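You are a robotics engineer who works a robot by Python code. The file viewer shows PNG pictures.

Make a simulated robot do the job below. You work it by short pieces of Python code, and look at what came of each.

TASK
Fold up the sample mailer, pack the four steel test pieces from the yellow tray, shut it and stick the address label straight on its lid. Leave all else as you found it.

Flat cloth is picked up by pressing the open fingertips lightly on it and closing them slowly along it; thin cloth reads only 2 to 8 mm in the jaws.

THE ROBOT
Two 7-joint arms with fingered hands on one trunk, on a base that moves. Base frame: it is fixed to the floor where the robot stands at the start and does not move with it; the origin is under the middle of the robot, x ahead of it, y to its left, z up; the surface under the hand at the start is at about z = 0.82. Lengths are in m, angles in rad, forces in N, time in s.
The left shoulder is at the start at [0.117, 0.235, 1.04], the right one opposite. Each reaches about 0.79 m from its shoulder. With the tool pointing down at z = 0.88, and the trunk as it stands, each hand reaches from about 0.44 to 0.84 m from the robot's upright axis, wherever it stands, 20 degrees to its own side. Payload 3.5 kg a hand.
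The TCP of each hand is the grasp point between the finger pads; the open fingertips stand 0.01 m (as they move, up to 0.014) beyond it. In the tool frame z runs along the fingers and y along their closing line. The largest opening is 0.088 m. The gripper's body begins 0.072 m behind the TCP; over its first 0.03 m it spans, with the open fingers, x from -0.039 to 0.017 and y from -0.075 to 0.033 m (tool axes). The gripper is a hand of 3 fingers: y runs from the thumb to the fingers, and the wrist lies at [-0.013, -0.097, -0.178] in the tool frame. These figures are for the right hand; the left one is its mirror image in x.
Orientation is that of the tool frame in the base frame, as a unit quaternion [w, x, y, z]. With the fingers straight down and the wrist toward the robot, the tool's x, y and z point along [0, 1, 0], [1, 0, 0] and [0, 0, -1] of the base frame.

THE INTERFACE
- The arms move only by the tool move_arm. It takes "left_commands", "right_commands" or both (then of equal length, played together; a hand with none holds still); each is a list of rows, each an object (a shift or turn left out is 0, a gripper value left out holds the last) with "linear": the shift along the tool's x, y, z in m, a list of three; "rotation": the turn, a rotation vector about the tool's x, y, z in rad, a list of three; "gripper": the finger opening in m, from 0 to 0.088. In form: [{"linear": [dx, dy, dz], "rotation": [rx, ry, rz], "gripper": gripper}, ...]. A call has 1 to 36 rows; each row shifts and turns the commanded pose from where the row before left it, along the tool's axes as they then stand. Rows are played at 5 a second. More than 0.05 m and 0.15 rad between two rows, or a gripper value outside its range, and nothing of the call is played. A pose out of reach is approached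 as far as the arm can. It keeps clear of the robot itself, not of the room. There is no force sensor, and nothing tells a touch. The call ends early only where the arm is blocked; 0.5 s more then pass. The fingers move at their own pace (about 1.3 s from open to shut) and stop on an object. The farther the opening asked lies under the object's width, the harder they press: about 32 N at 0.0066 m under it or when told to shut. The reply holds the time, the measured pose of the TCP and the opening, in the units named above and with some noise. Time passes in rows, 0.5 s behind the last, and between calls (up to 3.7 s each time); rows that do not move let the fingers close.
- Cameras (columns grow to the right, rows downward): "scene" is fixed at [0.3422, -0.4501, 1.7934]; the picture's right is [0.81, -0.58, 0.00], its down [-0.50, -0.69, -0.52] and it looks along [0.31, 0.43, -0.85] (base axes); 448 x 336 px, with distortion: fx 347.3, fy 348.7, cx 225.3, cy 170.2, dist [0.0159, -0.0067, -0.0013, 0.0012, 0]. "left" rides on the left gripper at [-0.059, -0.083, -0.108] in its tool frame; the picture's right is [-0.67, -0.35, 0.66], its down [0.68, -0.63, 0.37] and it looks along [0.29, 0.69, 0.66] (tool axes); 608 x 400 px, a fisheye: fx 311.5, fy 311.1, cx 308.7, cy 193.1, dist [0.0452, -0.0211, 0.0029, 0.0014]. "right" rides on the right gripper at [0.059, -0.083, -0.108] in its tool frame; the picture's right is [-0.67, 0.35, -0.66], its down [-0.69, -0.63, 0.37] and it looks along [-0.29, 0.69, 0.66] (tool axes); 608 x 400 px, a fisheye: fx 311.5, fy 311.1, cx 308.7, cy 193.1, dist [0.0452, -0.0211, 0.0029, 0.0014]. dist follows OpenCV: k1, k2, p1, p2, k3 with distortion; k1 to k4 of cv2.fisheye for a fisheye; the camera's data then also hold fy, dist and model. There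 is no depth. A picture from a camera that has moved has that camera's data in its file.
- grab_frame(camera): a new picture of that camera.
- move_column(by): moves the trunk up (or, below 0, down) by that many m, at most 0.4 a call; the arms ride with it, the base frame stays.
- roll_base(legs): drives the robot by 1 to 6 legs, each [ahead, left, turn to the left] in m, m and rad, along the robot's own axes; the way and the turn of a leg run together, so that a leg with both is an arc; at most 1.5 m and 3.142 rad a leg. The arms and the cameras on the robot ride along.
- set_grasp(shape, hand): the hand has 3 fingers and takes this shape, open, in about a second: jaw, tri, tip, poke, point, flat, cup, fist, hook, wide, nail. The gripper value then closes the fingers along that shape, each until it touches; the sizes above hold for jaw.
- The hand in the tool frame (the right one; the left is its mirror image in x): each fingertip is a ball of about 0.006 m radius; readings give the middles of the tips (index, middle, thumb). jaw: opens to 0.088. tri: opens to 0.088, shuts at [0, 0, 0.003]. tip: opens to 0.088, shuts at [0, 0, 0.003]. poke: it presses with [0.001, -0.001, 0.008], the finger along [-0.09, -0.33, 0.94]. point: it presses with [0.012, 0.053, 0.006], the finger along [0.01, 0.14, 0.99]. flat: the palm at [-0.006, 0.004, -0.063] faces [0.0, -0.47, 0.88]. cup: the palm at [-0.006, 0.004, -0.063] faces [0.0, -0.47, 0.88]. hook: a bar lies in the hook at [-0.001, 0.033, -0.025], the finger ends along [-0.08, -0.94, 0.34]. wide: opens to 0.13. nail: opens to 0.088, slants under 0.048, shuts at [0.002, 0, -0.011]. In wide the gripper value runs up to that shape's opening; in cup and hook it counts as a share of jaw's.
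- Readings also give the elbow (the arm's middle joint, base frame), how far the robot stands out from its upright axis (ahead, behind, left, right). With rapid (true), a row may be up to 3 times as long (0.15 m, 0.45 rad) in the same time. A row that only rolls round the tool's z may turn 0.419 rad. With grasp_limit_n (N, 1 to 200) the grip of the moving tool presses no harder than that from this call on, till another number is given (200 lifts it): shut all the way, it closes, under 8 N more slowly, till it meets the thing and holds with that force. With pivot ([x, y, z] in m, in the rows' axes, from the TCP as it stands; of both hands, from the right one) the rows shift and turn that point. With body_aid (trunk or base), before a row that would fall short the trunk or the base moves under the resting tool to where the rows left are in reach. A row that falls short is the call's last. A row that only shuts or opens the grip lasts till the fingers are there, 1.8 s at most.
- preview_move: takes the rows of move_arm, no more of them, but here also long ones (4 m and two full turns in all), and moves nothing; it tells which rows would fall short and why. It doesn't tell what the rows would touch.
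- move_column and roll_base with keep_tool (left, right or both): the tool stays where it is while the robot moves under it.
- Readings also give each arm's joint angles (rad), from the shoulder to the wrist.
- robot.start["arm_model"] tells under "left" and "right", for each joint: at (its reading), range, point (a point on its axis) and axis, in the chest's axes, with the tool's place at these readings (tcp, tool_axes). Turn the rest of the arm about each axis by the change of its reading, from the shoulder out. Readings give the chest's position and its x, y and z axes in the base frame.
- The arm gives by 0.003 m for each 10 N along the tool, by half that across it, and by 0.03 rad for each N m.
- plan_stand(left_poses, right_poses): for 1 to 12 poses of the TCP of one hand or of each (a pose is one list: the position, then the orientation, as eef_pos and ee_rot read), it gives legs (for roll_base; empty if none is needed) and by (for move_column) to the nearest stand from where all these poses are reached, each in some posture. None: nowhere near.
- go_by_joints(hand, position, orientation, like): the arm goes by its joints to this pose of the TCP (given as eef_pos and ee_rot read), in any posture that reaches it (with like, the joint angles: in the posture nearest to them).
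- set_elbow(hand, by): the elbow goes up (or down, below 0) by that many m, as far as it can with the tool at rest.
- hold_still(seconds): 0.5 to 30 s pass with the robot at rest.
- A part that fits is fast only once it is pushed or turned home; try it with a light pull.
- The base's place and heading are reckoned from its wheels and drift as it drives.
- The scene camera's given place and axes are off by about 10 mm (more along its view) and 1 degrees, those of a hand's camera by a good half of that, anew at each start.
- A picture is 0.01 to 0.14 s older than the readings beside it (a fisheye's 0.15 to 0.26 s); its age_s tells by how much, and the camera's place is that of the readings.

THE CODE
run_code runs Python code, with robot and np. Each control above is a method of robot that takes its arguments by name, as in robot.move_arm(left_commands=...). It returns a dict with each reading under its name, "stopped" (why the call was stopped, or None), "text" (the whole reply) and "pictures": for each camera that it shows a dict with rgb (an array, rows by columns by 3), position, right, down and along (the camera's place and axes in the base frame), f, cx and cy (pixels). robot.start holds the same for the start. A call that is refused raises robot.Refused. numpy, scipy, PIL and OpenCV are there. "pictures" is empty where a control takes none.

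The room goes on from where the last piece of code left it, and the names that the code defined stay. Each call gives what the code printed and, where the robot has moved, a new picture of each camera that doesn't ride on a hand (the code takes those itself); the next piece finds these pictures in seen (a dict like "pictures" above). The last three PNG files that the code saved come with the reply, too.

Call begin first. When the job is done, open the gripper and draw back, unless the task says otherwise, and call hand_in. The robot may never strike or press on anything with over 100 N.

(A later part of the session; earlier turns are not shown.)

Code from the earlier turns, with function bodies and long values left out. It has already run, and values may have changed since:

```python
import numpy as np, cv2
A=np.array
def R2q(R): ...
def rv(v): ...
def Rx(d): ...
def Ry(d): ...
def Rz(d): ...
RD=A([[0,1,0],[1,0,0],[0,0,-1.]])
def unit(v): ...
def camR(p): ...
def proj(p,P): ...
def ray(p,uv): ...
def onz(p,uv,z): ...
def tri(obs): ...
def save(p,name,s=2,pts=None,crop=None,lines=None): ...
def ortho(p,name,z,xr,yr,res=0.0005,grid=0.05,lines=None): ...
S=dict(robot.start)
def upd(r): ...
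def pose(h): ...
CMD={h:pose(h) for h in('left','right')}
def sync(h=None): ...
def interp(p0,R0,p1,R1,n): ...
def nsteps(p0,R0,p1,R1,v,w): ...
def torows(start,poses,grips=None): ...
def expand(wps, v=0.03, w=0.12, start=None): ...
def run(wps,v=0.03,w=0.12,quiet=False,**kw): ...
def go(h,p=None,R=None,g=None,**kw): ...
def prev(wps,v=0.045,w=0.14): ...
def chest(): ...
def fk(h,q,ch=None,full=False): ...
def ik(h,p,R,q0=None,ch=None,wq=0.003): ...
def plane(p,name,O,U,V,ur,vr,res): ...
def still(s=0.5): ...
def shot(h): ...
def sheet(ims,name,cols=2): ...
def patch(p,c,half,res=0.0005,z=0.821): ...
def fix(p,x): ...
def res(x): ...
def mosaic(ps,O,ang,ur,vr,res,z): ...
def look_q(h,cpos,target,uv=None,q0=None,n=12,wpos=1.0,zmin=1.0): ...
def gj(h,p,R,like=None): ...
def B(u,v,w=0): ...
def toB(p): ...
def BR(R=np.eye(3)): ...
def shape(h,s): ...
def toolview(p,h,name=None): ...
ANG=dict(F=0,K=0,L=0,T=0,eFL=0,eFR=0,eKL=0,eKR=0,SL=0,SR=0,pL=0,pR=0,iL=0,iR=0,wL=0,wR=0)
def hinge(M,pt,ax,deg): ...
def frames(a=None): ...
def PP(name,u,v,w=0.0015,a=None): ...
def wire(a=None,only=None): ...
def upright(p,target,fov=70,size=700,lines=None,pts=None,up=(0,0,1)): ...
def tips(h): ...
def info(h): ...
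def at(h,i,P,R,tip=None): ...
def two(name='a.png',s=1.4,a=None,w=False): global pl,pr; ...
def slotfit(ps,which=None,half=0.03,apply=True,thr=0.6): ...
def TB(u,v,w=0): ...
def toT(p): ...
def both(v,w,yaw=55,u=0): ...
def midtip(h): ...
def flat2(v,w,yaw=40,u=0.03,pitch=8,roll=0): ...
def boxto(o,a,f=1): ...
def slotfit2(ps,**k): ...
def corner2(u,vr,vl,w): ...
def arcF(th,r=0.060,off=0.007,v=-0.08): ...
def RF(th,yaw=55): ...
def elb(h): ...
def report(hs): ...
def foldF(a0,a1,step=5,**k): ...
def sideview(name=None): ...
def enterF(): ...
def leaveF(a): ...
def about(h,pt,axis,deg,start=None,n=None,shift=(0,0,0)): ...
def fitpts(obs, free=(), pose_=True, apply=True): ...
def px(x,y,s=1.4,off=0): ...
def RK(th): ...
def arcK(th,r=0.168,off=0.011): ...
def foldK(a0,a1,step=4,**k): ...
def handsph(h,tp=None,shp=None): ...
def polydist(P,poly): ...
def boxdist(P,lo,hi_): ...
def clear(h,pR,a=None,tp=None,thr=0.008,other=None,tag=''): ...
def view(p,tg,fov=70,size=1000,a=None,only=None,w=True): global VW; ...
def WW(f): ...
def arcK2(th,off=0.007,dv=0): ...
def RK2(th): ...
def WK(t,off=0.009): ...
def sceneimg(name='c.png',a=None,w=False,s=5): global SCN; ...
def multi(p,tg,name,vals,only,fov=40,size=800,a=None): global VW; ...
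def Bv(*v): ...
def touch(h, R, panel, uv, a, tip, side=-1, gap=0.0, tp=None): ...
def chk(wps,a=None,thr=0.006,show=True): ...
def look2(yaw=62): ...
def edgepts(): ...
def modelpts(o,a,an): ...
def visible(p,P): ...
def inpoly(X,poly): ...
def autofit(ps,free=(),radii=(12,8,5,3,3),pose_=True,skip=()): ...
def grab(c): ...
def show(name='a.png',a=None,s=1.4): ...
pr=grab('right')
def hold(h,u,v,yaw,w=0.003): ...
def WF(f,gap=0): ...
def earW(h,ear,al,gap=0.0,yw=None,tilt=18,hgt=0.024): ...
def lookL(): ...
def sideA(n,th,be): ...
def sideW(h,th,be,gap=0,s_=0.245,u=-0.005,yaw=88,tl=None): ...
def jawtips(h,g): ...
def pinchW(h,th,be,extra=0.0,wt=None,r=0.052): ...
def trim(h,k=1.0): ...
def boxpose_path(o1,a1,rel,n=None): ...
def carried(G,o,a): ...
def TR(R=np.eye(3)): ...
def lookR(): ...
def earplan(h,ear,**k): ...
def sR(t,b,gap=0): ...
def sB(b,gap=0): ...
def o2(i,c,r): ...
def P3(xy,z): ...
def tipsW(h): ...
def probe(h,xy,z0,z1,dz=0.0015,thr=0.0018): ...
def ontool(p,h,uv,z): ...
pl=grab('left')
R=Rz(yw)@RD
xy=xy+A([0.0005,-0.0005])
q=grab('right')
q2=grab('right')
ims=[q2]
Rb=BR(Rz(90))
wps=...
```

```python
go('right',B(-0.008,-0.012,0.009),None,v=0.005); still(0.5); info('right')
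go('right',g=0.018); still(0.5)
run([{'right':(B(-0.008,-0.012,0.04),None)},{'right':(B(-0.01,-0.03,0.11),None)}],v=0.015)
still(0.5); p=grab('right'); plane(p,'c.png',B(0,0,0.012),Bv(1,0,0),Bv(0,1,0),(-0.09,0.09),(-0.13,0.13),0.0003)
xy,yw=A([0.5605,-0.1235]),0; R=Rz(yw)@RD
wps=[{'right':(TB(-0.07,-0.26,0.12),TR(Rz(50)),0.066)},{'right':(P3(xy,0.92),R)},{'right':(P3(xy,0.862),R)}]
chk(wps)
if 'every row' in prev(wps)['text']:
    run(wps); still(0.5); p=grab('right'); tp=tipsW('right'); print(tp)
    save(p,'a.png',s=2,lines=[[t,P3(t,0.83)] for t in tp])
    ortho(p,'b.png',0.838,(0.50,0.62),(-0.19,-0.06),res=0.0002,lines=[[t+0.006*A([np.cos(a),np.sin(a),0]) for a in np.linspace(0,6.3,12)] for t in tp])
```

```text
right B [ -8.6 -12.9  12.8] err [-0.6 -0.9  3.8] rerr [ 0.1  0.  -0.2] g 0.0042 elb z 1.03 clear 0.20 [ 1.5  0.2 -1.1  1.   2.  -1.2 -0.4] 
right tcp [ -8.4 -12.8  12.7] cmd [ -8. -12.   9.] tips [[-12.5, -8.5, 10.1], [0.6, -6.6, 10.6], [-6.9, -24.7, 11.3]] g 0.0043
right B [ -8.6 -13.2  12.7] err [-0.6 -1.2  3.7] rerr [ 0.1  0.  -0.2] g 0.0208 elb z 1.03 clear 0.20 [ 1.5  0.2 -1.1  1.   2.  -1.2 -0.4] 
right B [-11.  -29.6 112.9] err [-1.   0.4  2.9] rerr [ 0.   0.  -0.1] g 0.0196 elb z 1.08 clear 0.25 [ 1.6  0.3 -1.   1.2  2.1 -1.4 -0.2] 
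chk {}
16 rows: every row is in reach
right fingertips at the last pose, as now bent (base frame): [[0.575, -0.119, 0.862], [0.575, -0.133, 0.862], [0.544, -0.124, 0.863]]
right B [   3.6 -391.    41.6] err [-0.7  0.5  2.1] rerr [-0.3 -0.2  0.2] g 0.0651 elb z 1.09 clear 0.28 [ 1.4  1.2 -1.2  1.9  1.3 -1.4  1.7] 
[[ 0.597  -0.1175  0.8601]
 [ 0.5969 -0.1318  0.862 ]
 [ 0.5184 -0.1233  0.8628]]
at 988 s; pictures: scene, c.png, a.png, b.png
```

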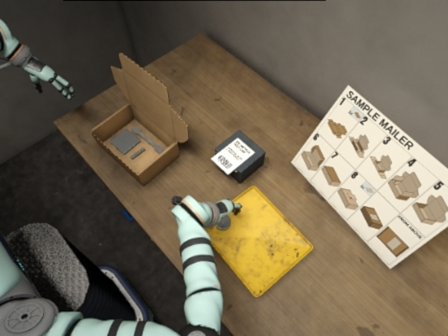

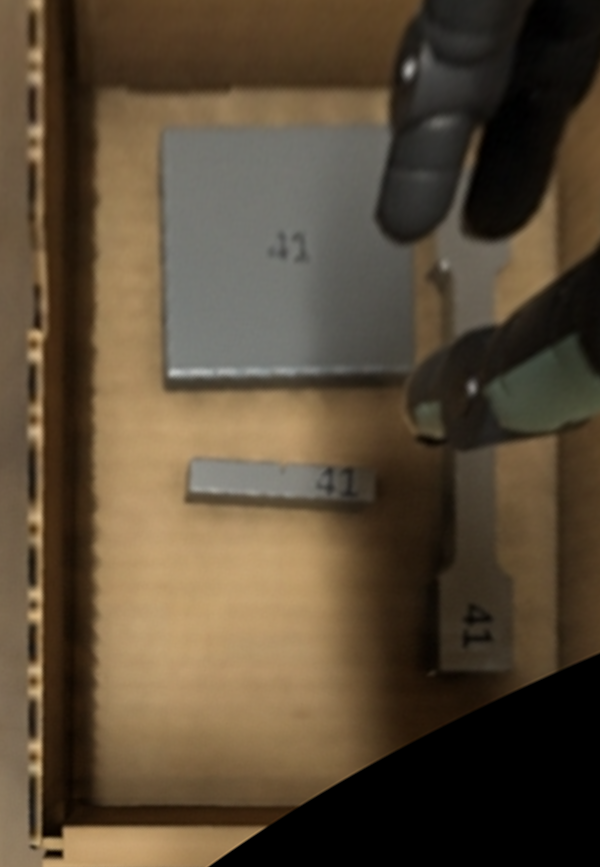

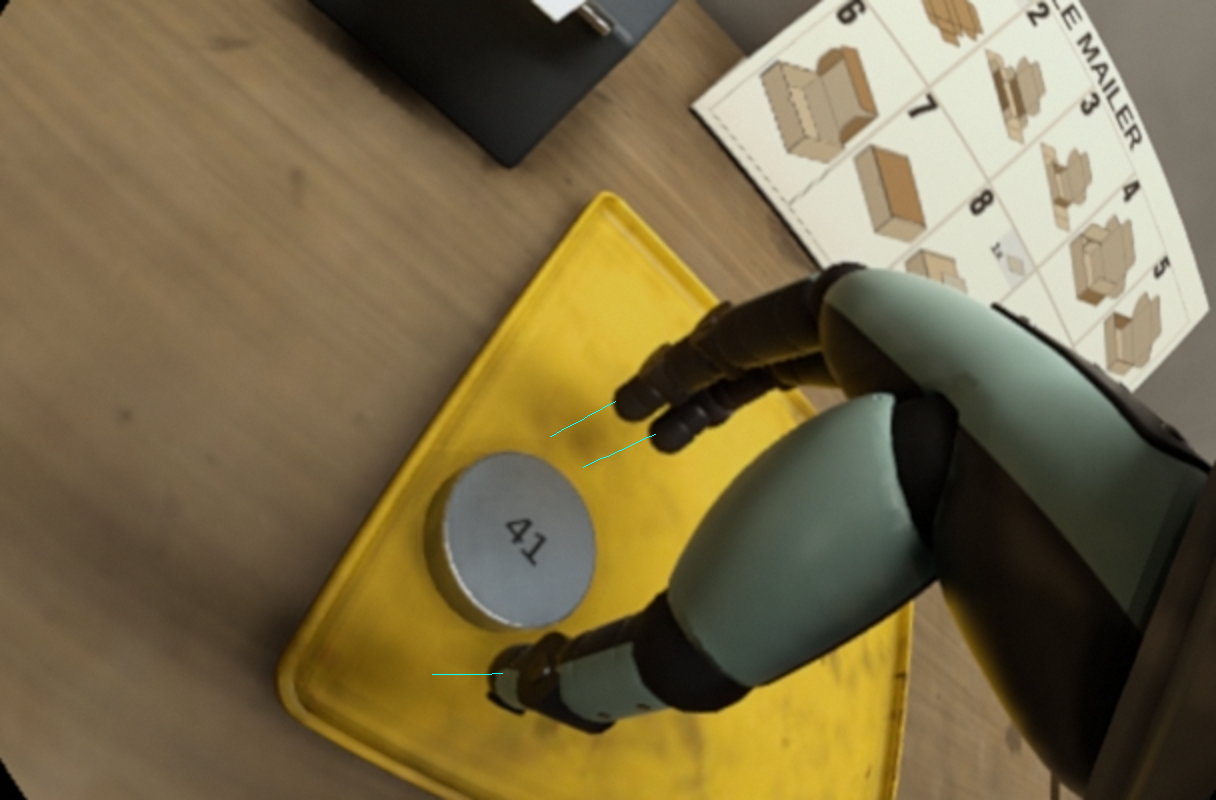

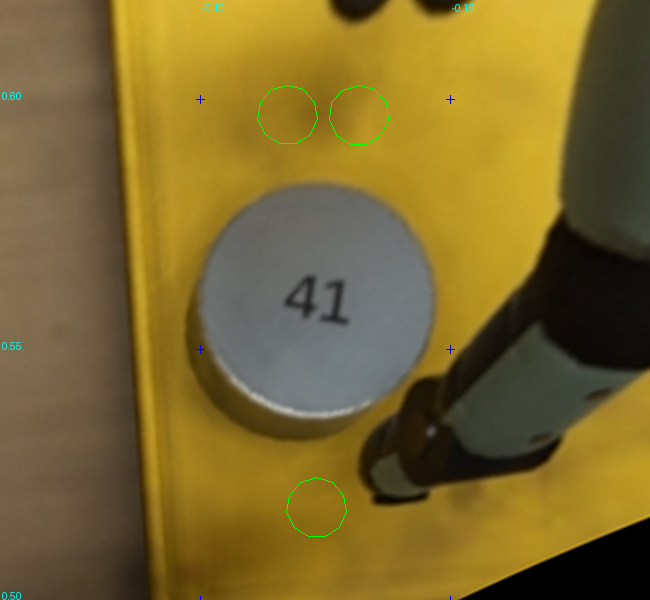

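```python
xy=A([0.561,-0.1235])
go('right',P3(xy,0.8325),None,v=0.006); 
go('right',g=0.035,grasp_limit_n=18); still(0.6); print(S['right_gripper_width'])
go('right',P3(xy,0.855),None,v=0.006); still(0.5); q=grab('right'); print(S['right_gripper_width'])
still(2); q2=grab('right'); print(S['right_gripper_width'],tipsW('right'))
sheet([save(x,None,s=2.5,crop=(150,130,420,390)) for x in (q,q2)],'a.png')
```

```text
right B [   3.8 -393.1   12.7] err [-0.9 -1.5  2.7] rerr [-0.3 -0.2  0.2] g 0.0651 elb z 1.08 clear 0.27 [ 1.3  1.2 -1.3  1.9  1.2 -1.4  1.7] 
right B [   3.7 -393.2   12.6] err [-1.1 -1.6  2.6] rerr [-0.3 -0.2  0.2] g 0.04 elb z 1.08 clear 0.27 [ 1.3  1.2 -1.3  1.9  1.2 -1.4  1.7] 
0.0383
right B [   2.9 -391.7   36. ] err [-1.9 -0.1  3.5] rerr [-0.3 -0.2  0.2] g 0.0383 elb z 1.09 clear 0.29 [ 1.4  1.2 -1.3  1.9  1.2 -1.4  1.7] 
0.0384
0.0384 [[ 0.5863 -0.1184  0.8551]
 [ 0.584  -0.1335  0.8556]
 [ 0.5327 -0.1247  0.8561]]
at 999 s; pictures: scene, a.png
```

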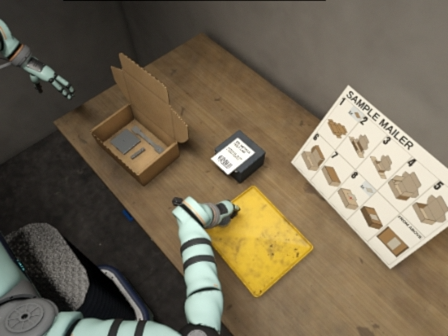

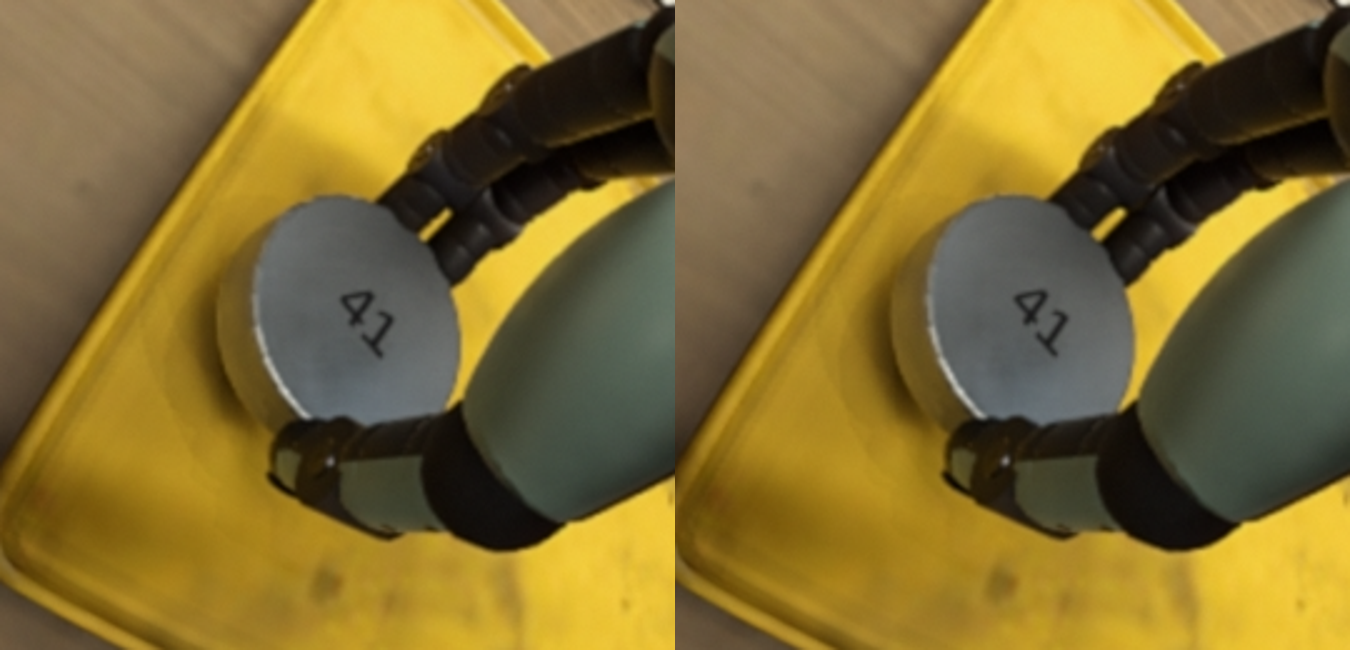

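```python
Rb=BR(Rz(10))
wps=[{'right':(P3(xy,0.89),None)},{'right':(TB(-0.07,-0.33,0.08),TR(Rz(10)))},{'right':(TB(-0.07,-0.22,0.115),Rb)},{'right':(B(-0.008,-0.054,0.115),Rb)},{'right':(B(-0.008,-0.054,0.025),Rb)}]
chk(wps)
if 'every row' in prev(wps)['text']:
    ok=run(wps,v=0.02,w=0.1); still(0.5); print(S['right_gripper_width'])
    if ok:
        go('right',B(-0.008,-0.054,0.009),None,v=0.005); still(0.5); info('right')
        go('right',g=0.056); still(0.5)
        run([{'right':(B(-0.008,-0.054,0.05),None)},{'right':(B(-0.008,-0.054,0.11),None)},{'right':(B(-0.0,-0.07,0.13),BR(Rz(60)))}],v=0.02)
        still(0.5); two('a.png')
        autofit([pl,pr],(),skip=('eFL','eKL','eFR','eKR'))
        plane(pr,'c.png',B(0,0,0.012),Bv(1,0,0),Bv(0,1,0),(-0.09,0.09),(-0.13,0.13),0.0003)
```

```text
chk {}
13 rows: every row is in reach
right fingertips at the last pose, as now bent (base frame): [[0.502, 0.218, 0.847], [0.505, 0.205, 0.847], [0.453, 0.194, 0.847]]
right B [ -8.4 -55.   26. ] err [-0.4 -1.   1. ] rerr [-0.1 -0.1  0.1] g 0.0384 elb z 1.07 clear 0.24 [ 1.6  0.3 -1.4  1.5  1.2 -1.5  1.8] 
0.0382
right B [ -9.  -53.9  11.7] err [-1.   0.1  2.7] rerr [-0.1 -0.1  0.1] g 0.0384 elb z 1.06 clear 0.24 [ 1.6  0.3 -1.4  1.5  1.2 -1.5  1.8] 
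right tcp [ -8.9 -53.9  11.5] cmd [ -8. -54.   9.] tips [[16.8, -43.7, 8.2], [17.6, -58.7, 8.4], [-35.4, -58.4, 9.3]] g 0.038
right B [ -9.4 -54.2  11.1] err [-1.4 -0.2  2.1] rerr [-0.1 -0.1  0.2] g 0.0581 elb z 1.06 clear 0.24 [ 1.6  0.3 -1.4  1.5  1.2 -1.5  1.8] 
right B [ -0.4 -70.7 132.4] err [-0.4 -0.7  2.4] rerr [-0.2 -0.1  0.3] g 0.0579 elb z 1.09 clear 0.27 [ 1.6  0.5 -1.1  1.5  1.7 -1.3  0.5] 
n [497, 511] med res 0.51 table [-0.0438 -0.011 ] 4.4 {}
at 1018 s; pictures: scene, a.png, c.png
```

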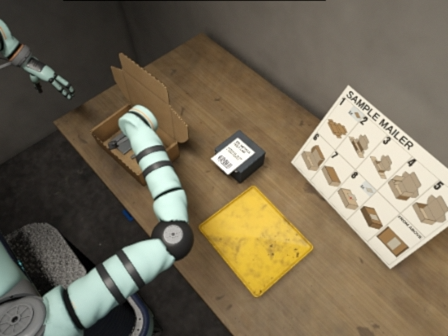

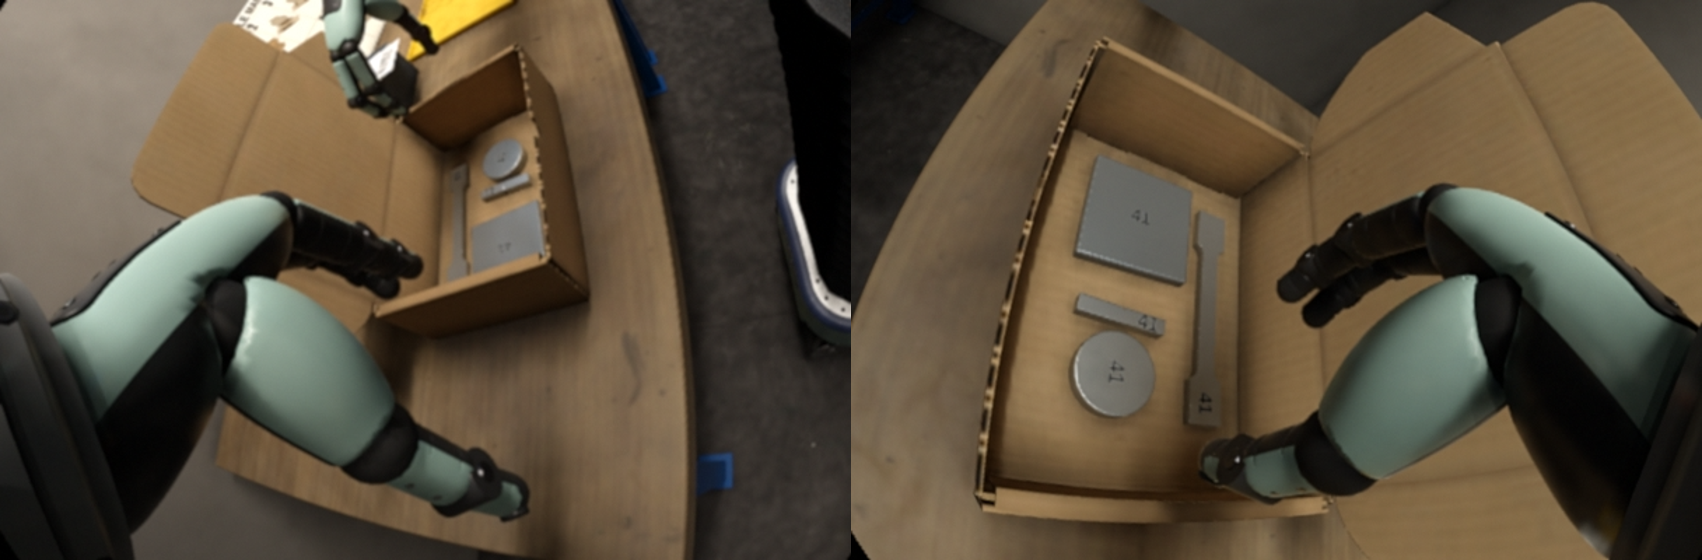

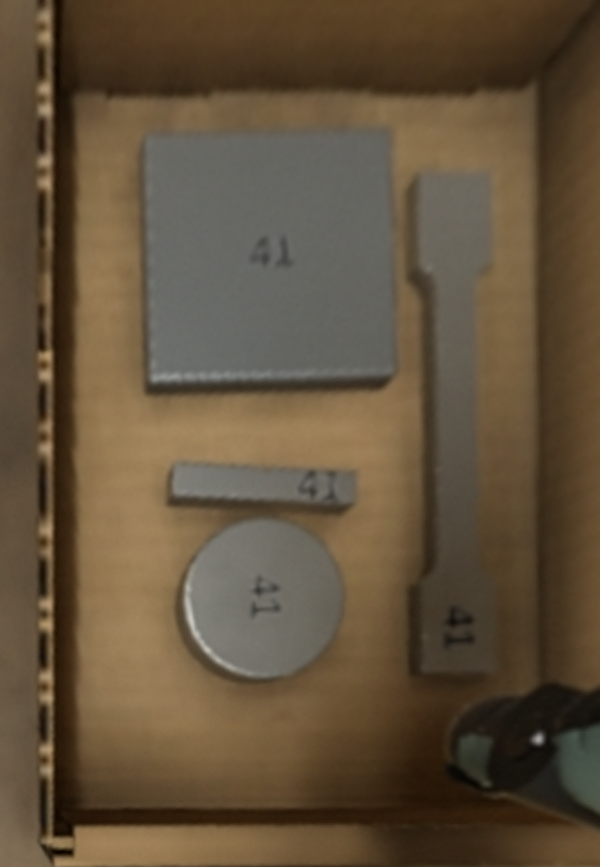

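```python
run([{'right':(B(-0.04,-0.12,0.17),BR(Rz(60)))},{'right':(TB(-0.14,-0.31,0.2),TR(Rz(55))),'left':(TB(-0.16,0.05,0.2),TR(Rz(-55)))}])
r=upd(robot.roll_base(legs=[[0.015,0.14,0.0]])); sync()
print(r['stopped'],S['robot x, y, heading'], toT([*S['robot x, y, heading'][:2],0.8225]))
r=upd(robot.move_column(by=0.06)); sync(); print(S['chest position'],S['trunk travel left (down, up)'])
print(toB(pose('right')[0]),toB(pose('left')[0]))
LOOK=lambda:[{'right':(B(-0.08,-0.17,0.2),BR(Rz(55))),'left':(B(-0.08,0.17,0.2),BR(Rz(-55)))}]
if 'every row' in prev(LOOK())['text']:
    run(LOOK()); still(0.5); two('a.png')
    autofit([pl,pr],('F','K','L','T','wL','wR'),skip=('eFL','eKL','eFR','eKR')); show('b.png')
```

```text
left B [-111.2   69.5  199.7] err [-0.  -0.2 -0.3] rerr [-0.2  0.2 -0.1] g 0.0809 elb z 1.09 clear 0.32 [ 0.9  1.4 -0.2  2.2  2.2 -1.6  0.5] 
right B [-119.4 -290.5  201. ] err [-0.4  0.2  1. ] rerr [-0.2  0.1  0. ] g 0.0579 elb z 1.15 clear 0.34 [ 1.5  1.4 -0.8  2.2  2.  -1.3  0.7] 
None [-0.0342, 0.1731, 0.124] [-0.5646 -0.0314  0.    ]
[-0.0221, 0.1755, 1.1594] [-0.239, 0.216]
[-0.0934 -0.1543  0.2611] [-0.0839  0.207   0.2591]
2 rows: every row is in reach
left fingertips at the last pose, as now bent (base frame): [[0.397, 0.373, 1.02], [0.409, 0.382, 1.02], [0.33, 0.444, 1.022]]
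right fingertips at the last pose, as now bent (base frame): [[0.445, 0.112, 1.02], [0.458, 0.105, 1.021], [0.422, 0.046, 1.02]]
left B [-79.9 170.8 201.2] err [0.1 0.8 1.2] rerr [-0.  -0.   0.1] g 0.0809 elb z 1.16 clear 0.41 [ 1.   1.4 -0.6  2.2  1.9 -1.3  0.6] 
right B [ -80.4 -170.3  200.5] err [-0.4 -0.3  0.5] rerr [-0.  -0.2 -0.3] g 0.0579 elb z 1.17 clear 0.37 [ 1.2  1.3 -0.9  2.1  1.9 -1.2  0.4] 
n [568, 539] med res 0.49 table [-0.0452 -0.0131] 4.6 {'F': 88.5, 'K': 88.0, 'L': -1.5, 'T': -4.6, 'wL': -2.6, 'wR': -2.1}
at 1031 s; pictures: scene, a.png, b.png
```

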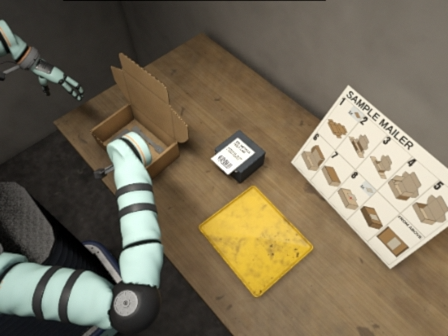

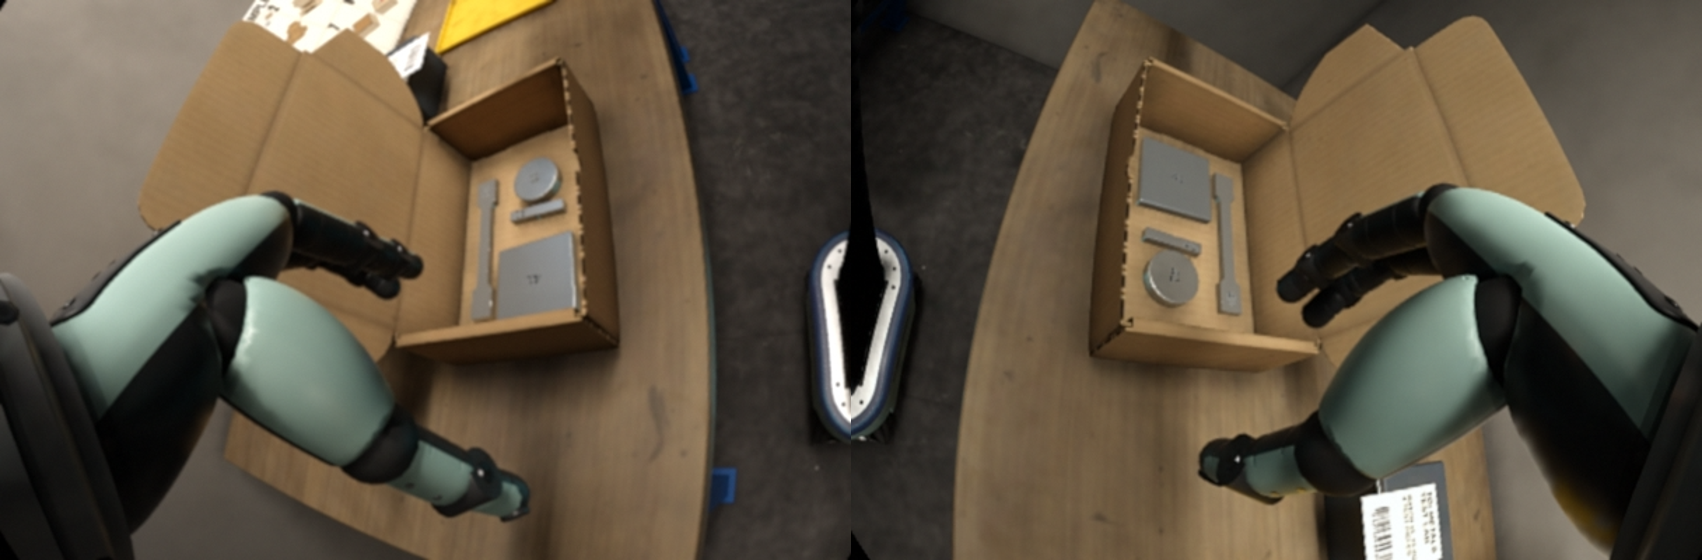

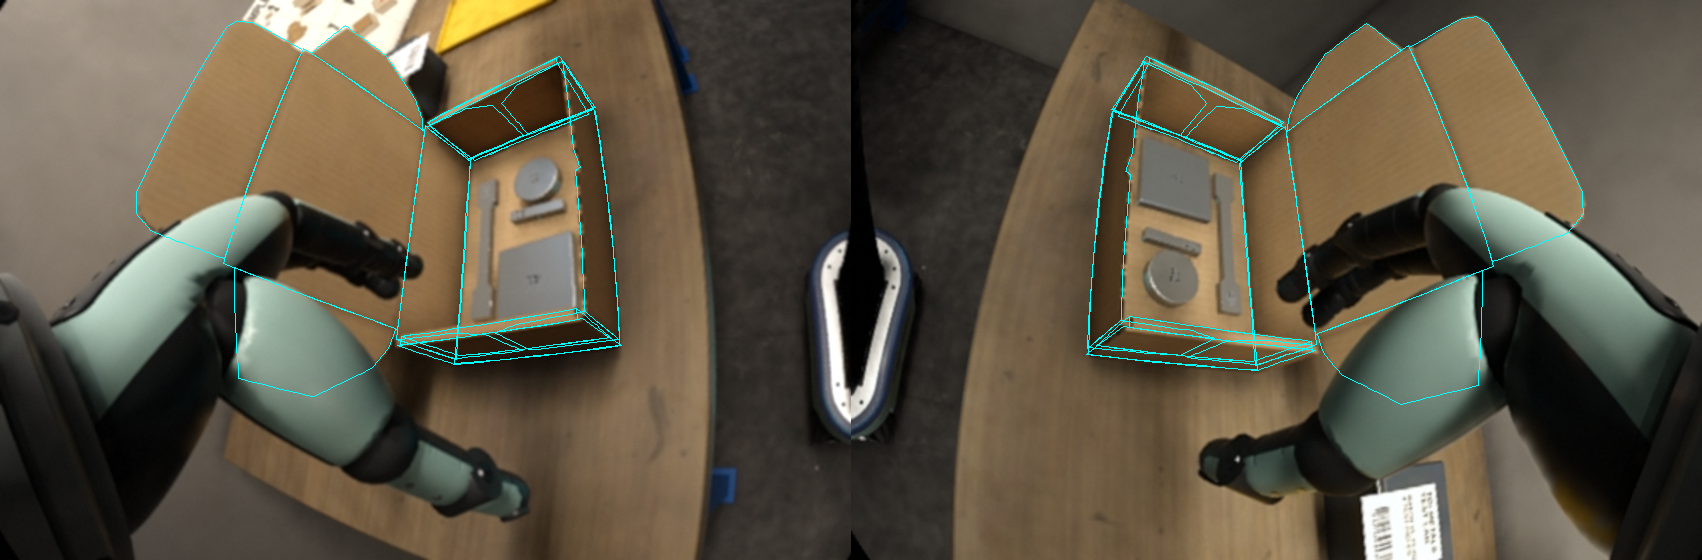

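```python
ANG.update(T=0,wL=-1,wR=-1,K=87.5,L=-0.5)
def JT(h,g):
    m=1 if h=='right' else -1; y=g/2+0.006
    return A([[0.005*m,y,0.003],[-0.009*m,y,0.003],[0,-y-0.001,0.0025]])
def ontips(h,R,panel,uv,a,g,side,gap=0.0,idx=(0,1,2),tp=None):
    # TCP so that the chosen tips' mean lies over uv and the leading one just touches the face (side +1 inner, -1 outer)
    tp=(JT(h,g) if tp is None else tp)[list(idx)]@R.T
    P=B(*PP(panel,uv[0],uv[1],0.0015,a)); n=unit(B(*PP(panel,uv[0],uv[1],0.0015+side*0.01,a))-P)
    m=tp.mean(0); m=m-n*(m@n)
    return P-m+n*(0.0015+0.006+gap-(tp@n).min())
RS=BR(Rz(-50)@Ry(-45))
def supp(gap=0.0): return (ontips('left',RS,'L',(0.272,0.094),{},0,+1,gap),RS)
RP=BR(Rz(0)@Ry(-5))
def pushT(t,gap=0.0,L=None): return (ontips('right',RP,'T',(0.356,0.0),{'T':t,**({} if L is None else {'L':L})},0.06,-1,gap,idx=(0,1)),RP)
for t in(0,45,90,108):
    clear('left',supp(),{'T':t},JT('left',0),other=pushT(t),tag='L%d'%t); clear('right',pushT(t),{'T':t},JT('right',0.06),tag='R%d'%t)
print(toB(supp()[0]),toB(pushT(0)[0]),toB(pushT(105)[0]))
up=A([0,0,0.04])
W0=[{'right':(B(-0.03,-0.06,0.33),RP,0.06),'left':(B(-0.03,0.14,0.2),RS,0.0)},{'right':(pushT(0,0.008)[0]+up,RP),'left':supp(0.02)},{'right':pushT(0,0.008),'left':supp(0.003)}]
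r=prev(W0+[{'right':pushT(t)} for t in(30,60,90,105)])
```

```text
L0 {'mid-L': 0, 'midtip-L': 0, 'mid-T': 2, 'mid-wL': 6, 'midtip-wL': 5}
R0 {'idx-T': 5, 'idxtip-T': 0, 'midtip-T': 0}
L45 {'mid-L': 0, 'midtip-L': 0, 'idx-T': 0, 'mid-T': -7, 'mid-wL': 6, 'midtip-wL': 5}
R45 {'idxtip-T': 0, 'midtip-T': 0}
L90 {'mid-L': 0, 'midtip-L': 0, 'idx-T': -7, 'mid-T': -5, 'mid-wL': 6, 'midtip-wL': 5}
R90 {'idxtip-T': 0, 'midtip-T': 0}
L108 {'mid-L': 0, 'midtip-L': 0, 'idx-T': -5, 'idxtip-T': 5, 'mid-T': -3, 'midtip-T': 7, 'thb-T': 8, 'mid-wL': 6, 'midtip-wL': 5}
R108 {'idxtip-T': 0, 'midtip-T': 0}
[0.0687 0.0956 0.1974] [0.0628 0.002  0.2791] [0.0001 0.002  0.2241]
15 rows: every row is in reach
left fingertips at the last pose, as now bent (base frame): [[0.548, 0.338, 1.052], [0.557, 0.348, 1.054], [0.495, 0.386, 0.984]]
right fingertips at the last pose, as now bent (base frame): [[0.512, 0.272, 1.048], [0.514, 0.257, 1.049], [0.445, 0.253, 1.042]]
at 1033 s; pictures: scene
```

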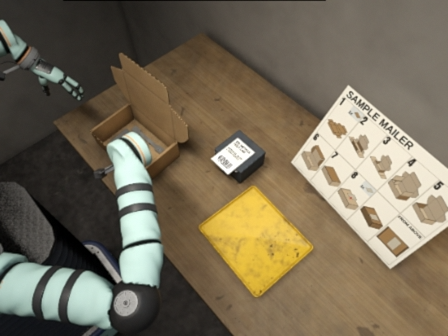

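```python
for yw,tl,uv in [(-50,60,(0.262,0.094)),(-50,60,(0.255,0.094)),(-45,65,(0.258,0.092)),(-45,70,(0.262,0.09))]:
    R=BR(Rz(yw)@Ry(-tl)); s=(ontips('left',R,'L',uv,{},0,+1),R); print(yw,tl,uv)
    for t in(60,90,110): clear('left',s,{'T':t},JT('left',0),other=pushT(t),tag='  L%d'%t,thr=0.012)
    q,e=ik('left',*s); print('  ik',np.round(q,2),round(e,4),toT(fk('left',q,full=True)[2][3]))
```

```text
-50 60 (0.262, 0.094)
  L60 {'idxtip-L': 11, 'mid-L': 4, 'midtip-L': 0, 'thbtip-L': 11, 'idx-T': 10, 'mid-T': 4, 'mid-wL': 5, 'midtip-wL': 4}
  L90 {'idxtip-L': 11, 'mid-L': 4, 'midtip-L': 0, 'thbtip-L': 11, 'idx-T': -6, 'mid-T': -3, 'mid-wL': 5, 'midtip-wL': 4}
  L110 {'idxtip-L': 11, 'mid-L': 4, 'midtip-L': 0, 'thbtip-L': 11, 'idx-T': -6, 'mid-T': -5, 'mid-wL': 5, 'midtip-wL': 4}
  ik [ 0.73  0.99 -0.75  1.79  1.05  0.15 -0.01] 0.0003 [-0.3376  0.4252  0.2057]
-50 60 (0.255, 0.094)
  L60 {'idxtip-L': 11, 'mid-L': 4, 'midtip-L': 0, 'thbtip-L': 11, 'mid-T': 9, 'mid-wL': 5, 'midtip-wL': 4}
  L90 {'idxtip-L': 11, 'mid-L': 4, 'midtip-L': 0, 'thbtip-L': 11, 'idx-T': -2, 'mid-T': 2, 'mid-wL': 5, 'midtip-wL': 4}
  L110 {'idxtip-L': 11, 'mid-L': 4, 'midtip-L': 0, 'thbtip-L': 11, 'idx-T': -8, 'mid-T': -3, 'mid-wL': 5, 'midtip-wL': 4}
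  ik [ 0.72  0.99 -0.76  1.78  1.03  0.17 -0.  ] 0.0003 [-0.338   0.4245  0.2041]
-45 65 (0.258, 0.092)
  L60 {'idxtip-L': 10, 'mid-L': 6, 'midtip-L': 0, 'thbtip-L': 10, 'mid-T': 9, 'mid-wL': 7, 'midtip-wL': 5}
  L90 {'idxtip-L': 10, 'mid-L': 6, 'midtip-L': 0, 'thbtip-L': 10, 'idx-T': -3, 'mid-T': 1, 'mid-wL': 7, 'midtip-wL': 5}
  L110 {'idxtip-L': 10, 'mid-L': 6, 'midtip-L': 0, 'thbtip-L': 10, 'idx-T': -6, 'mid-T': -2, 'mid-wL': 7, 'midtip-wL': 5}
  ik [ 0.57  0.8  -0.54  1.8   1.06  0.08 -0.19] 0.0002 [-0.3599  0.3967  0.1478]
-45 70 (0.262, 0.09)
  L60 {'idxtip-L': 10, 'mid-L': 7, 'midtip-L': 0, 'thbtip-L': 9, 'mid-T': 9, 'mid-wL': 8, 'midtip-wL': 6}
  L90 {'idxtip-L': 10, 'mid-L': 7, 'midtip-L': 0, 'thbtip-L': 9, 'idx-T': -4, 'mid-T': -1, 'mid-wL': 8, 'midtip-wL': 6}
  L110 {'idxtip-L': 10, 'mid-L': 7, 'midtip-L': 0, 'thbtip-L': 9, 'idx-T': -5, 'mid-T': -4, 'mid-wL': 8, 'midtip-wL': 6}
  ik [ 0.58  0.8  -0.6   1.77  0.95  0.24 -0.16] 0.0002 [-0.357   0.396   0.1492]
at 1033 s; pictures: none, as the robot has not moved
```

```python
shape('left','point'); TPL=A(S['left_fingertips']); print(TPL)
for yw,tl,uv in [(-50,55,(0.27,0.092)),(-45,60,(0.268,0.09)),(-50,65,(0.27,0.088)),(-55,50,(0.27,0.094))]:
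    R=BR(Rz(yw)@Ry(-tl)); s=(ontips('left',R,'L',uv,{},0,+1,idx=(0,),tp=TPL),R); print(yw,tl,uv)
    for t in(60,110): clear('left',s,{'T':t},TPL,other=pushT(t),tag='  L%d'%t,thr=0.012)
    q,e=ik('left',*s); print('  ik',np.round(q,2),round(e,4),toT(fk('left',q,full=True)[2][3]))
```

```text
left point [[-0.0115, 0.0542, -0.0008], [0.008, -0.0071, -0.0423], [-0.0165, 0.0271, -0.0227]] 0.0001
[[-0.0115  0.0542 -0.0008]
 [ 0.008  -0.0071 -0.0423]
 [-0.0165  0.0271 -0.0227]]
-50 55 (0.27, 0.092)
  L60 {'idx-L': 10, 'idxtip-L': 0, 'idx-wL': 10, 'idxtip-wL': 7, 'mid-wL': 10}
  L110 {'idx-L': 10, 'idxtip-L': 0, 'idx-T': 3, 'idx-wL': 10, 'idxtip-wL': 7, 'mid-wL': 10}
  ik [ 0.77  1.09 -0.89  1.75  0.96  0.23  0.11] 0.0003 [-0.3409  0.4402  0.2296]
-45 60 (0.268, 0.09)
  L60 {'idx-L': 12, 'idxtip-L': 0, 'idxtip-wL': 9}
  L110 {'idx-L': 12, 'idxtip-L': 0, 'idx-T': 5, 'idxtip-wL': 9}
  ik [ 0.58  0.91 -0.66  1.76  1.02  0.16 -0.11] 0.0002 [-0.3635  0.4188  0.17  ]
-50 65 (0.27, 0.088)
  L60 {'idx-L': 11, 'idxtip-L': 0, 'idx-wL': 12, 'idxtip-wL': 10, 'mid-wL': 9}
  L110 {'idx-L': 11, 'idxtip-L': 0, 'idx-T': 5, 'idx-wL': 12, 'idxtip-wL': 10, 'mid-wL': 9}
  ik [ 0.71  0.97 -0.86  1.65  0.78  0.46  0.08] 0.0003 [-0.3406  0.4216  0.1965]
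-55 50 (0.27, 0.094)
  L60 {'idx-L': 8, 'idxtip-L': 0, 'idx-wL': 8, 'idxtip-wL': 6, 'mid-wL': 7}
  L110 {'idx-L': 8, 'idxtip-L': 0, 'idx-T': 4, 'idx-wL': 8, 'idxtip-wL': 6, 'mid-wL': 7}
  ik [ 0.51  0.63 -0.17  1.69  1.85 -0.74 -0.68] 0.0002 [-0.3672  0.3662  0.1167]
at 1036 s; pictures: scene
```

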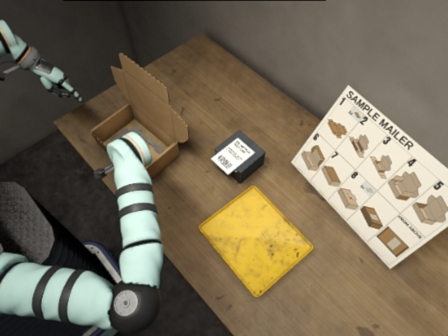

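```python
RS=BR(Rz(-55)@Ry(-52))
def supp(gap=0.0): return (ontips('left',RS,'L',(0.266,0.093),{},0,+1,gap,idx=(0,),tp=TPL),RS)
W0=[{'right':(B(-0.03,-0.06,0.33),RP,0.06),'left':supp(0.06)},{'right':(pushT(0,0.008)[0]+up,RP),'left':supp(0.02)},{'right':pushT(0,0.008),'left':supp(0.006)}]
chk(W0)
if 'every row' in prev(W0)['text']:
    run(W0[:2],v=0.025); run(W0[2:],v=0.012); still(0.5); two('a.png',w=True); info('left'); info('right')
```

```text
chk {'r:midtip-T': (5, 0.9)}
11 rows: every row is in reach
left fingertips at the last pose, as now bent (base frame): [[0.53, 0.364, 1.013], [0.492, 0.426, 0.991], [0.502, 0.383, 1.006]]
right fingertips at the last pose, as now bent (base frame): [[0.581, 0.286, 1.103], [0.583, 0.271, 1.104], [0.513, 0.267, 1.097]]
left B [ 48.5 128.6 147.7] err [-1.4  2.2 -0.3] rerr [ 0.  -0.1  0.4] g 0.0803 elb z 0.96 clear 0.26 [ 0.5  0.8 -0.3  1.8  2.  -0.5 -0.8] 
right B [ 71.8   3.4 320. ] err [1.1 1.4 1.3] rerr [ 0.1 -0.1 -0.1] g 0.061 elb z 1.27 clear 0.45 [ 1.9  0.6 -1.2  1.4  1.7 -1.7  1.7] 
left B [ 63.3 126.5 147.1] err [-0.6  0.1 -0.2] rerr [-0.1 -0.   0. ] g 0.0803 elb z 0.96 clear 0.24 [ 0.5  0.7 -0.3  1.7  2.  -0.5 -0.9] 
right B [ 70.9   2.7 280.4] err [0.1 0.7 1.7] rerr [ 0.1 -0.  -0.1] g 0.061 elb z 1.25 clear 0.42 [ 1.8  0.6 -1.3  1.4  1.6 -1.6  1.7] 
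left tcp [ 63.3 126.7 147.1] cmd [ 63.9 126.4 147.3] tips [[72.2, 94.3, 189.3], [45.6, 165.4, 171.9], [50.0, 119.2, 182.3]] g 0.0803
right tcp [ 70.8   2.8 280.5] cmd [ 70.8   2.  278.7] tips [[106.6, 7.9, 279.4], [106.6, -7.0, 280.9], [33.7, 2.7, 274.4]] g 0.061
at 1043 s; pictures: scene, a.png
```

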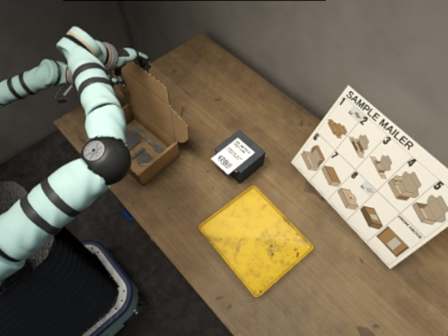

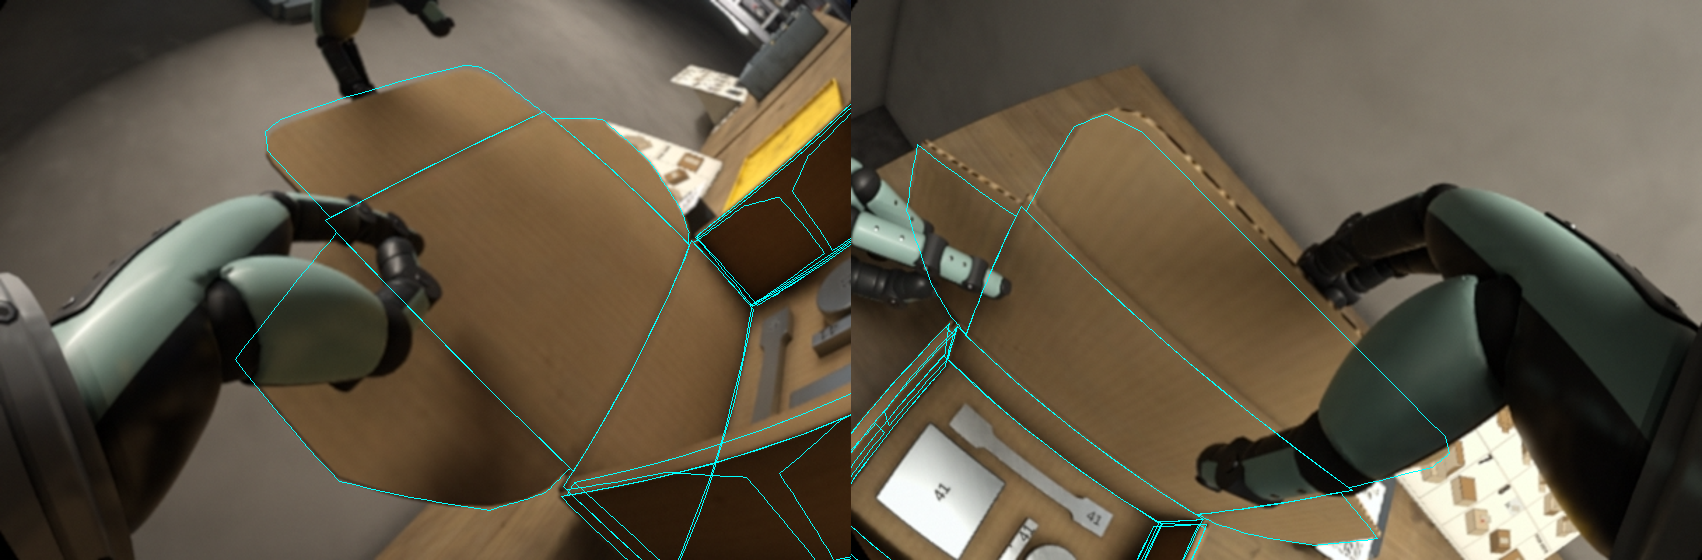

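```python
autofit([pl,pr],('K','L','T'),skip=('eFL','eKL','eFR','eKR'))
go('left',*supp(0.001),v=0.004)
ANG0=dict(ANG)
run([{'right':pushT(t)} for t in np.arange(0,61,6)],v=0.008)
ANG['T']=55; still(0.5); two('a.png'); autofit([pl,pr],('K','L','T'),skip=('eFL','eKL','eFR','eKR')); show('b.png'); info('left'); info('right')
```

```text
n [418, 406] med res 0.45 table [-0.0447 -0.013 ] 4.1 {'K': 87.0, 'L': -1.3, 'T': 0.6}
left B [ 70.2 127.2 147.4] err [-1.7  0.8  0.4] rerr [-0.1 -0.1  0.2] g 0.0803 elb z 0.96 clear 0.24 [ 0.5  0.7 -0.3  1.7  2.  -0.6 -0.9] 
right B [ 18.7   2.9 267. ] err [0.7 1.1 4.1] rerr [ 0.1 -0.8  0. ] g 0.0594 elb z 1.25 clear 0.43 [ 1.9  0.6 -1.3  1.7  1.6 -1.7  1.9] 
n [397, 418] med res 0.36 table [-0.0334 -0.0076] -1.7 {'K': 87.4, 'L': 10.1, 'T': 38.6}
left tcp [ 45.5 127.5 147.4] cmd [ 47.6 127.2 147. ] tips [[59.0, 95.2, 188.9], [23.7, 164.1, 172.2], [32.9, 118.6, 182.5]] g 0.0002
right tcp [  5.9  -1.2 265.7] cmd [  6.6  -2.2 262.9] tips [[41.4, 6.9, 266.2], [42.7, -6.2, 266.2], [-30.9, -5.3, 259.4]] g 0.0605
at 1048 s; pictures: scene, a.png, b.png
```

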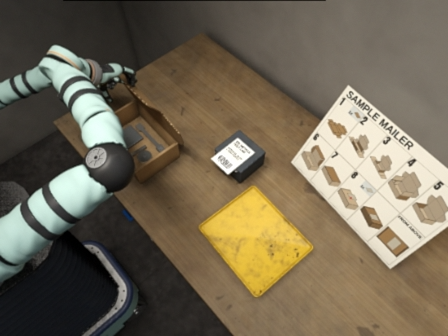

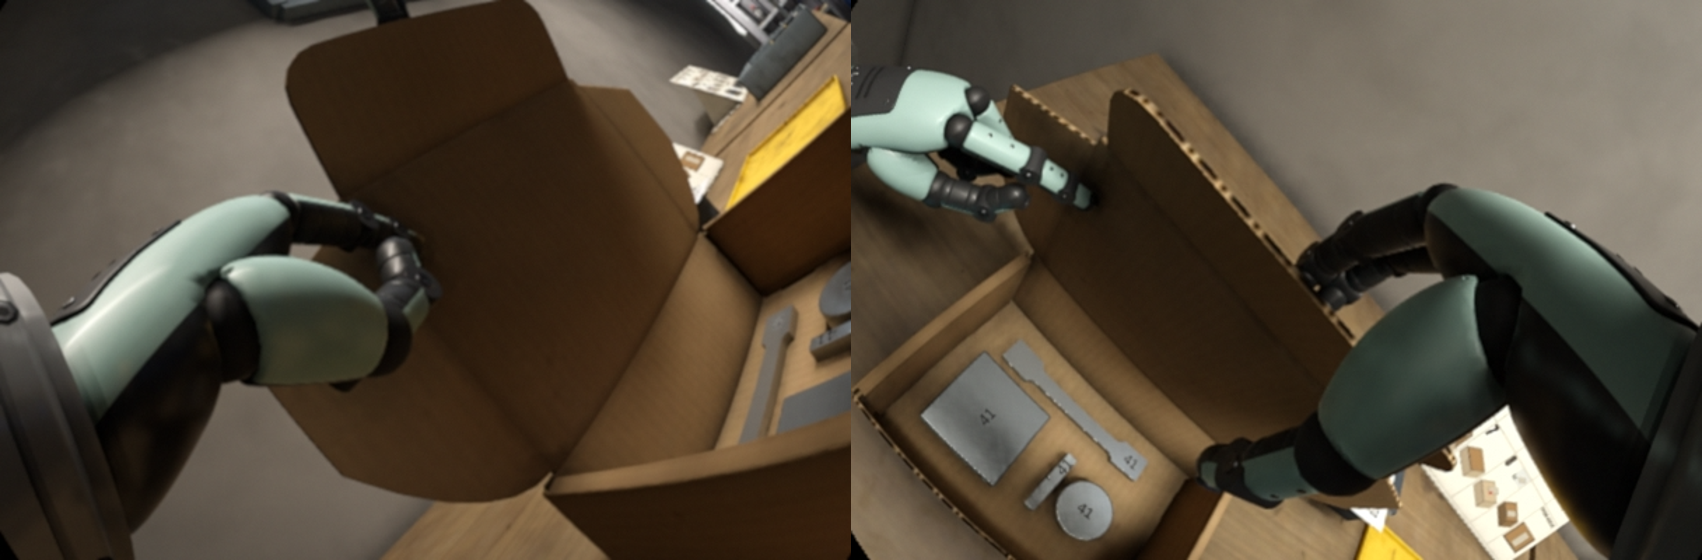

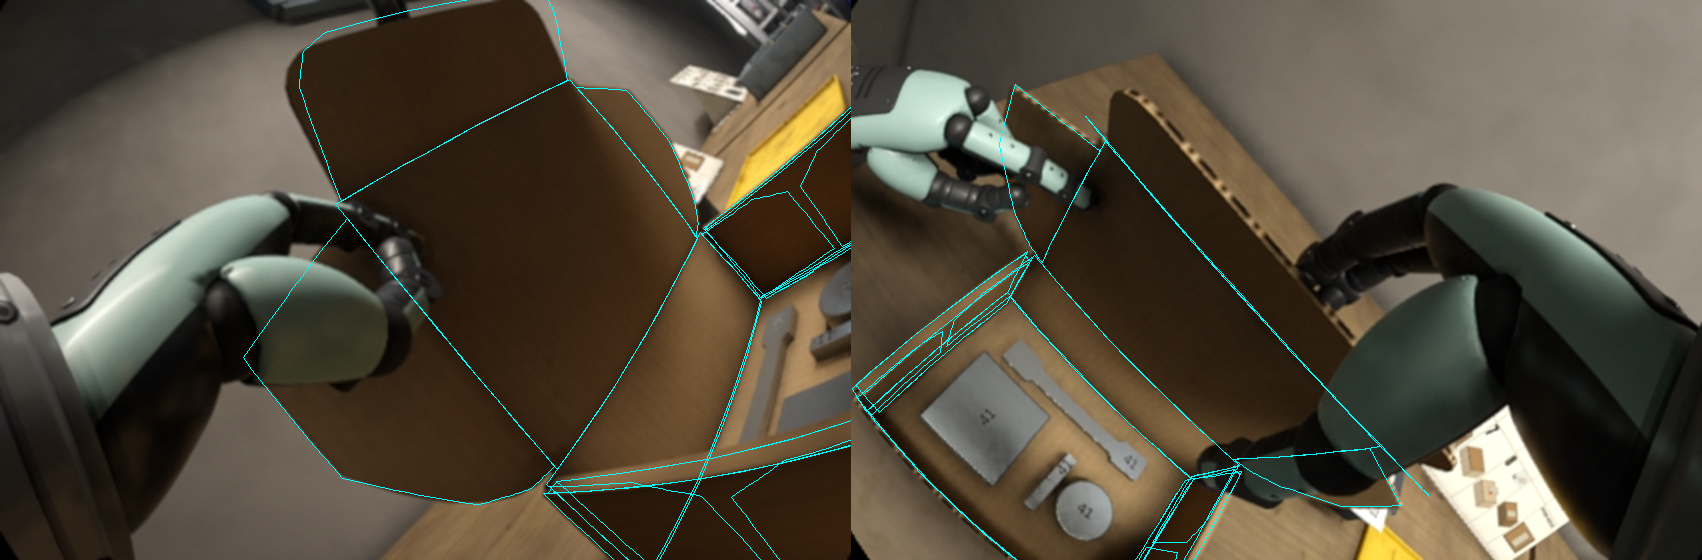

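```python
SK=('eFL','eKL','eFR','eKR')
def tipon(h,panel,i=0):
    t=toB(tipsW(h)[i]); Mi=np.linalg.inv(frames()[panel]); return Mi[:3,:3]@t+Mi[:3,3]
def solveang(h,panel,key,side=-1,idx=(0,1),rng=(-10,140)):
    # angle of the panel at which it just touches the leading tip
    best=None; T=toB(tipsW(h)[list(idx)])
    for x in np.arange(*rng,0.5):
        Mi=np.linalg.inv(frames({key:x})[panel]); d=(side*((T@Mi[:3,:3].T+Mi[:3,3])[:,2]-0.0015)).min()-0.007
        if best is None or abs(d)<best[0]: best=(abs(d),x)
    return best[1]
ANG['T']=solveang('right','T','T'); print(ANG['T']); autofit([pl,pr],('K','L','T'),radii=(6,4,3),skip=SK); print(tipon('right','T'))
def arcfollow(h,pt,ax,deg,n):
    # translate the hand so that its index tip goes round the axis
    t=tipsW(h)[0]; c,R=CMD[h]
    return [{h:(c+pt+rv(unit(ax)*np.radians(deg*k/n))@(t-pt)-t,R)} for k in range(1,n+1)]
def stepT(d):
    run(arcfollow('right',B(*PP('T',0.304,0)),Bv(0,-1,0),d,max(2,int(abs(d)/5))),v=0.008,quiet=True); still(0.5); two('a.png')
    ANG['T']=solveang('right','T','T'); autofit([pl,pr],('K','L'),radii=(10,6,4),skip=SK+('T',)); ANG['T']=solveang('right','T','T'); t0=ANG['T']
    autofit([pl,pr],('K','L','T'),radii=(5,3),skip=SK); print('T by touch',t0,'tip on T',tipon('right','T'),'err',(pose('right')[0]-CMD['right'][0])*1000)
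stepT(20); stepT(20); show('b.png')
```

```text
28.5
n [409, 419] med res 0.45 table [-0.0335 -0.0075] -1.8 {'K': 87.4, 'L': 10.0, 'T': 24.8}
[ 0.348   0.0069 -0.003 ]
n [354, 379] med res 0.72 table [-0.0314 -0.0084] -2.3 {'K': 87.6, 'L': 11.2}
n [398, 423] med res 0.56 table [-0.0313 -0.0085] -2.3 {'K': 87.7, 'L': 11.1, 'T': 40.5}
T by touch 42.5 tip on T [ 0.3467  0.0081 -0.0041] err [0.8849 0.432  4.588 ]
n [363, 361] med res 0.84 table [-0.032  -0.0068] -2.3 {'K': 88.2, 'L': 9.9}
n [407, 399] med res 0.58 table [-0.0324 -0.0064] -2.3 {'K': 88.0, 'L': 9.9, 'T': 61.9}
T by touch 66.5 tip on T [ 0.3486  0.0075 -0.0018] err [0.2871 1.7179 2.4528]
at 1053 s; pictures: scene, a.png, b.png
```

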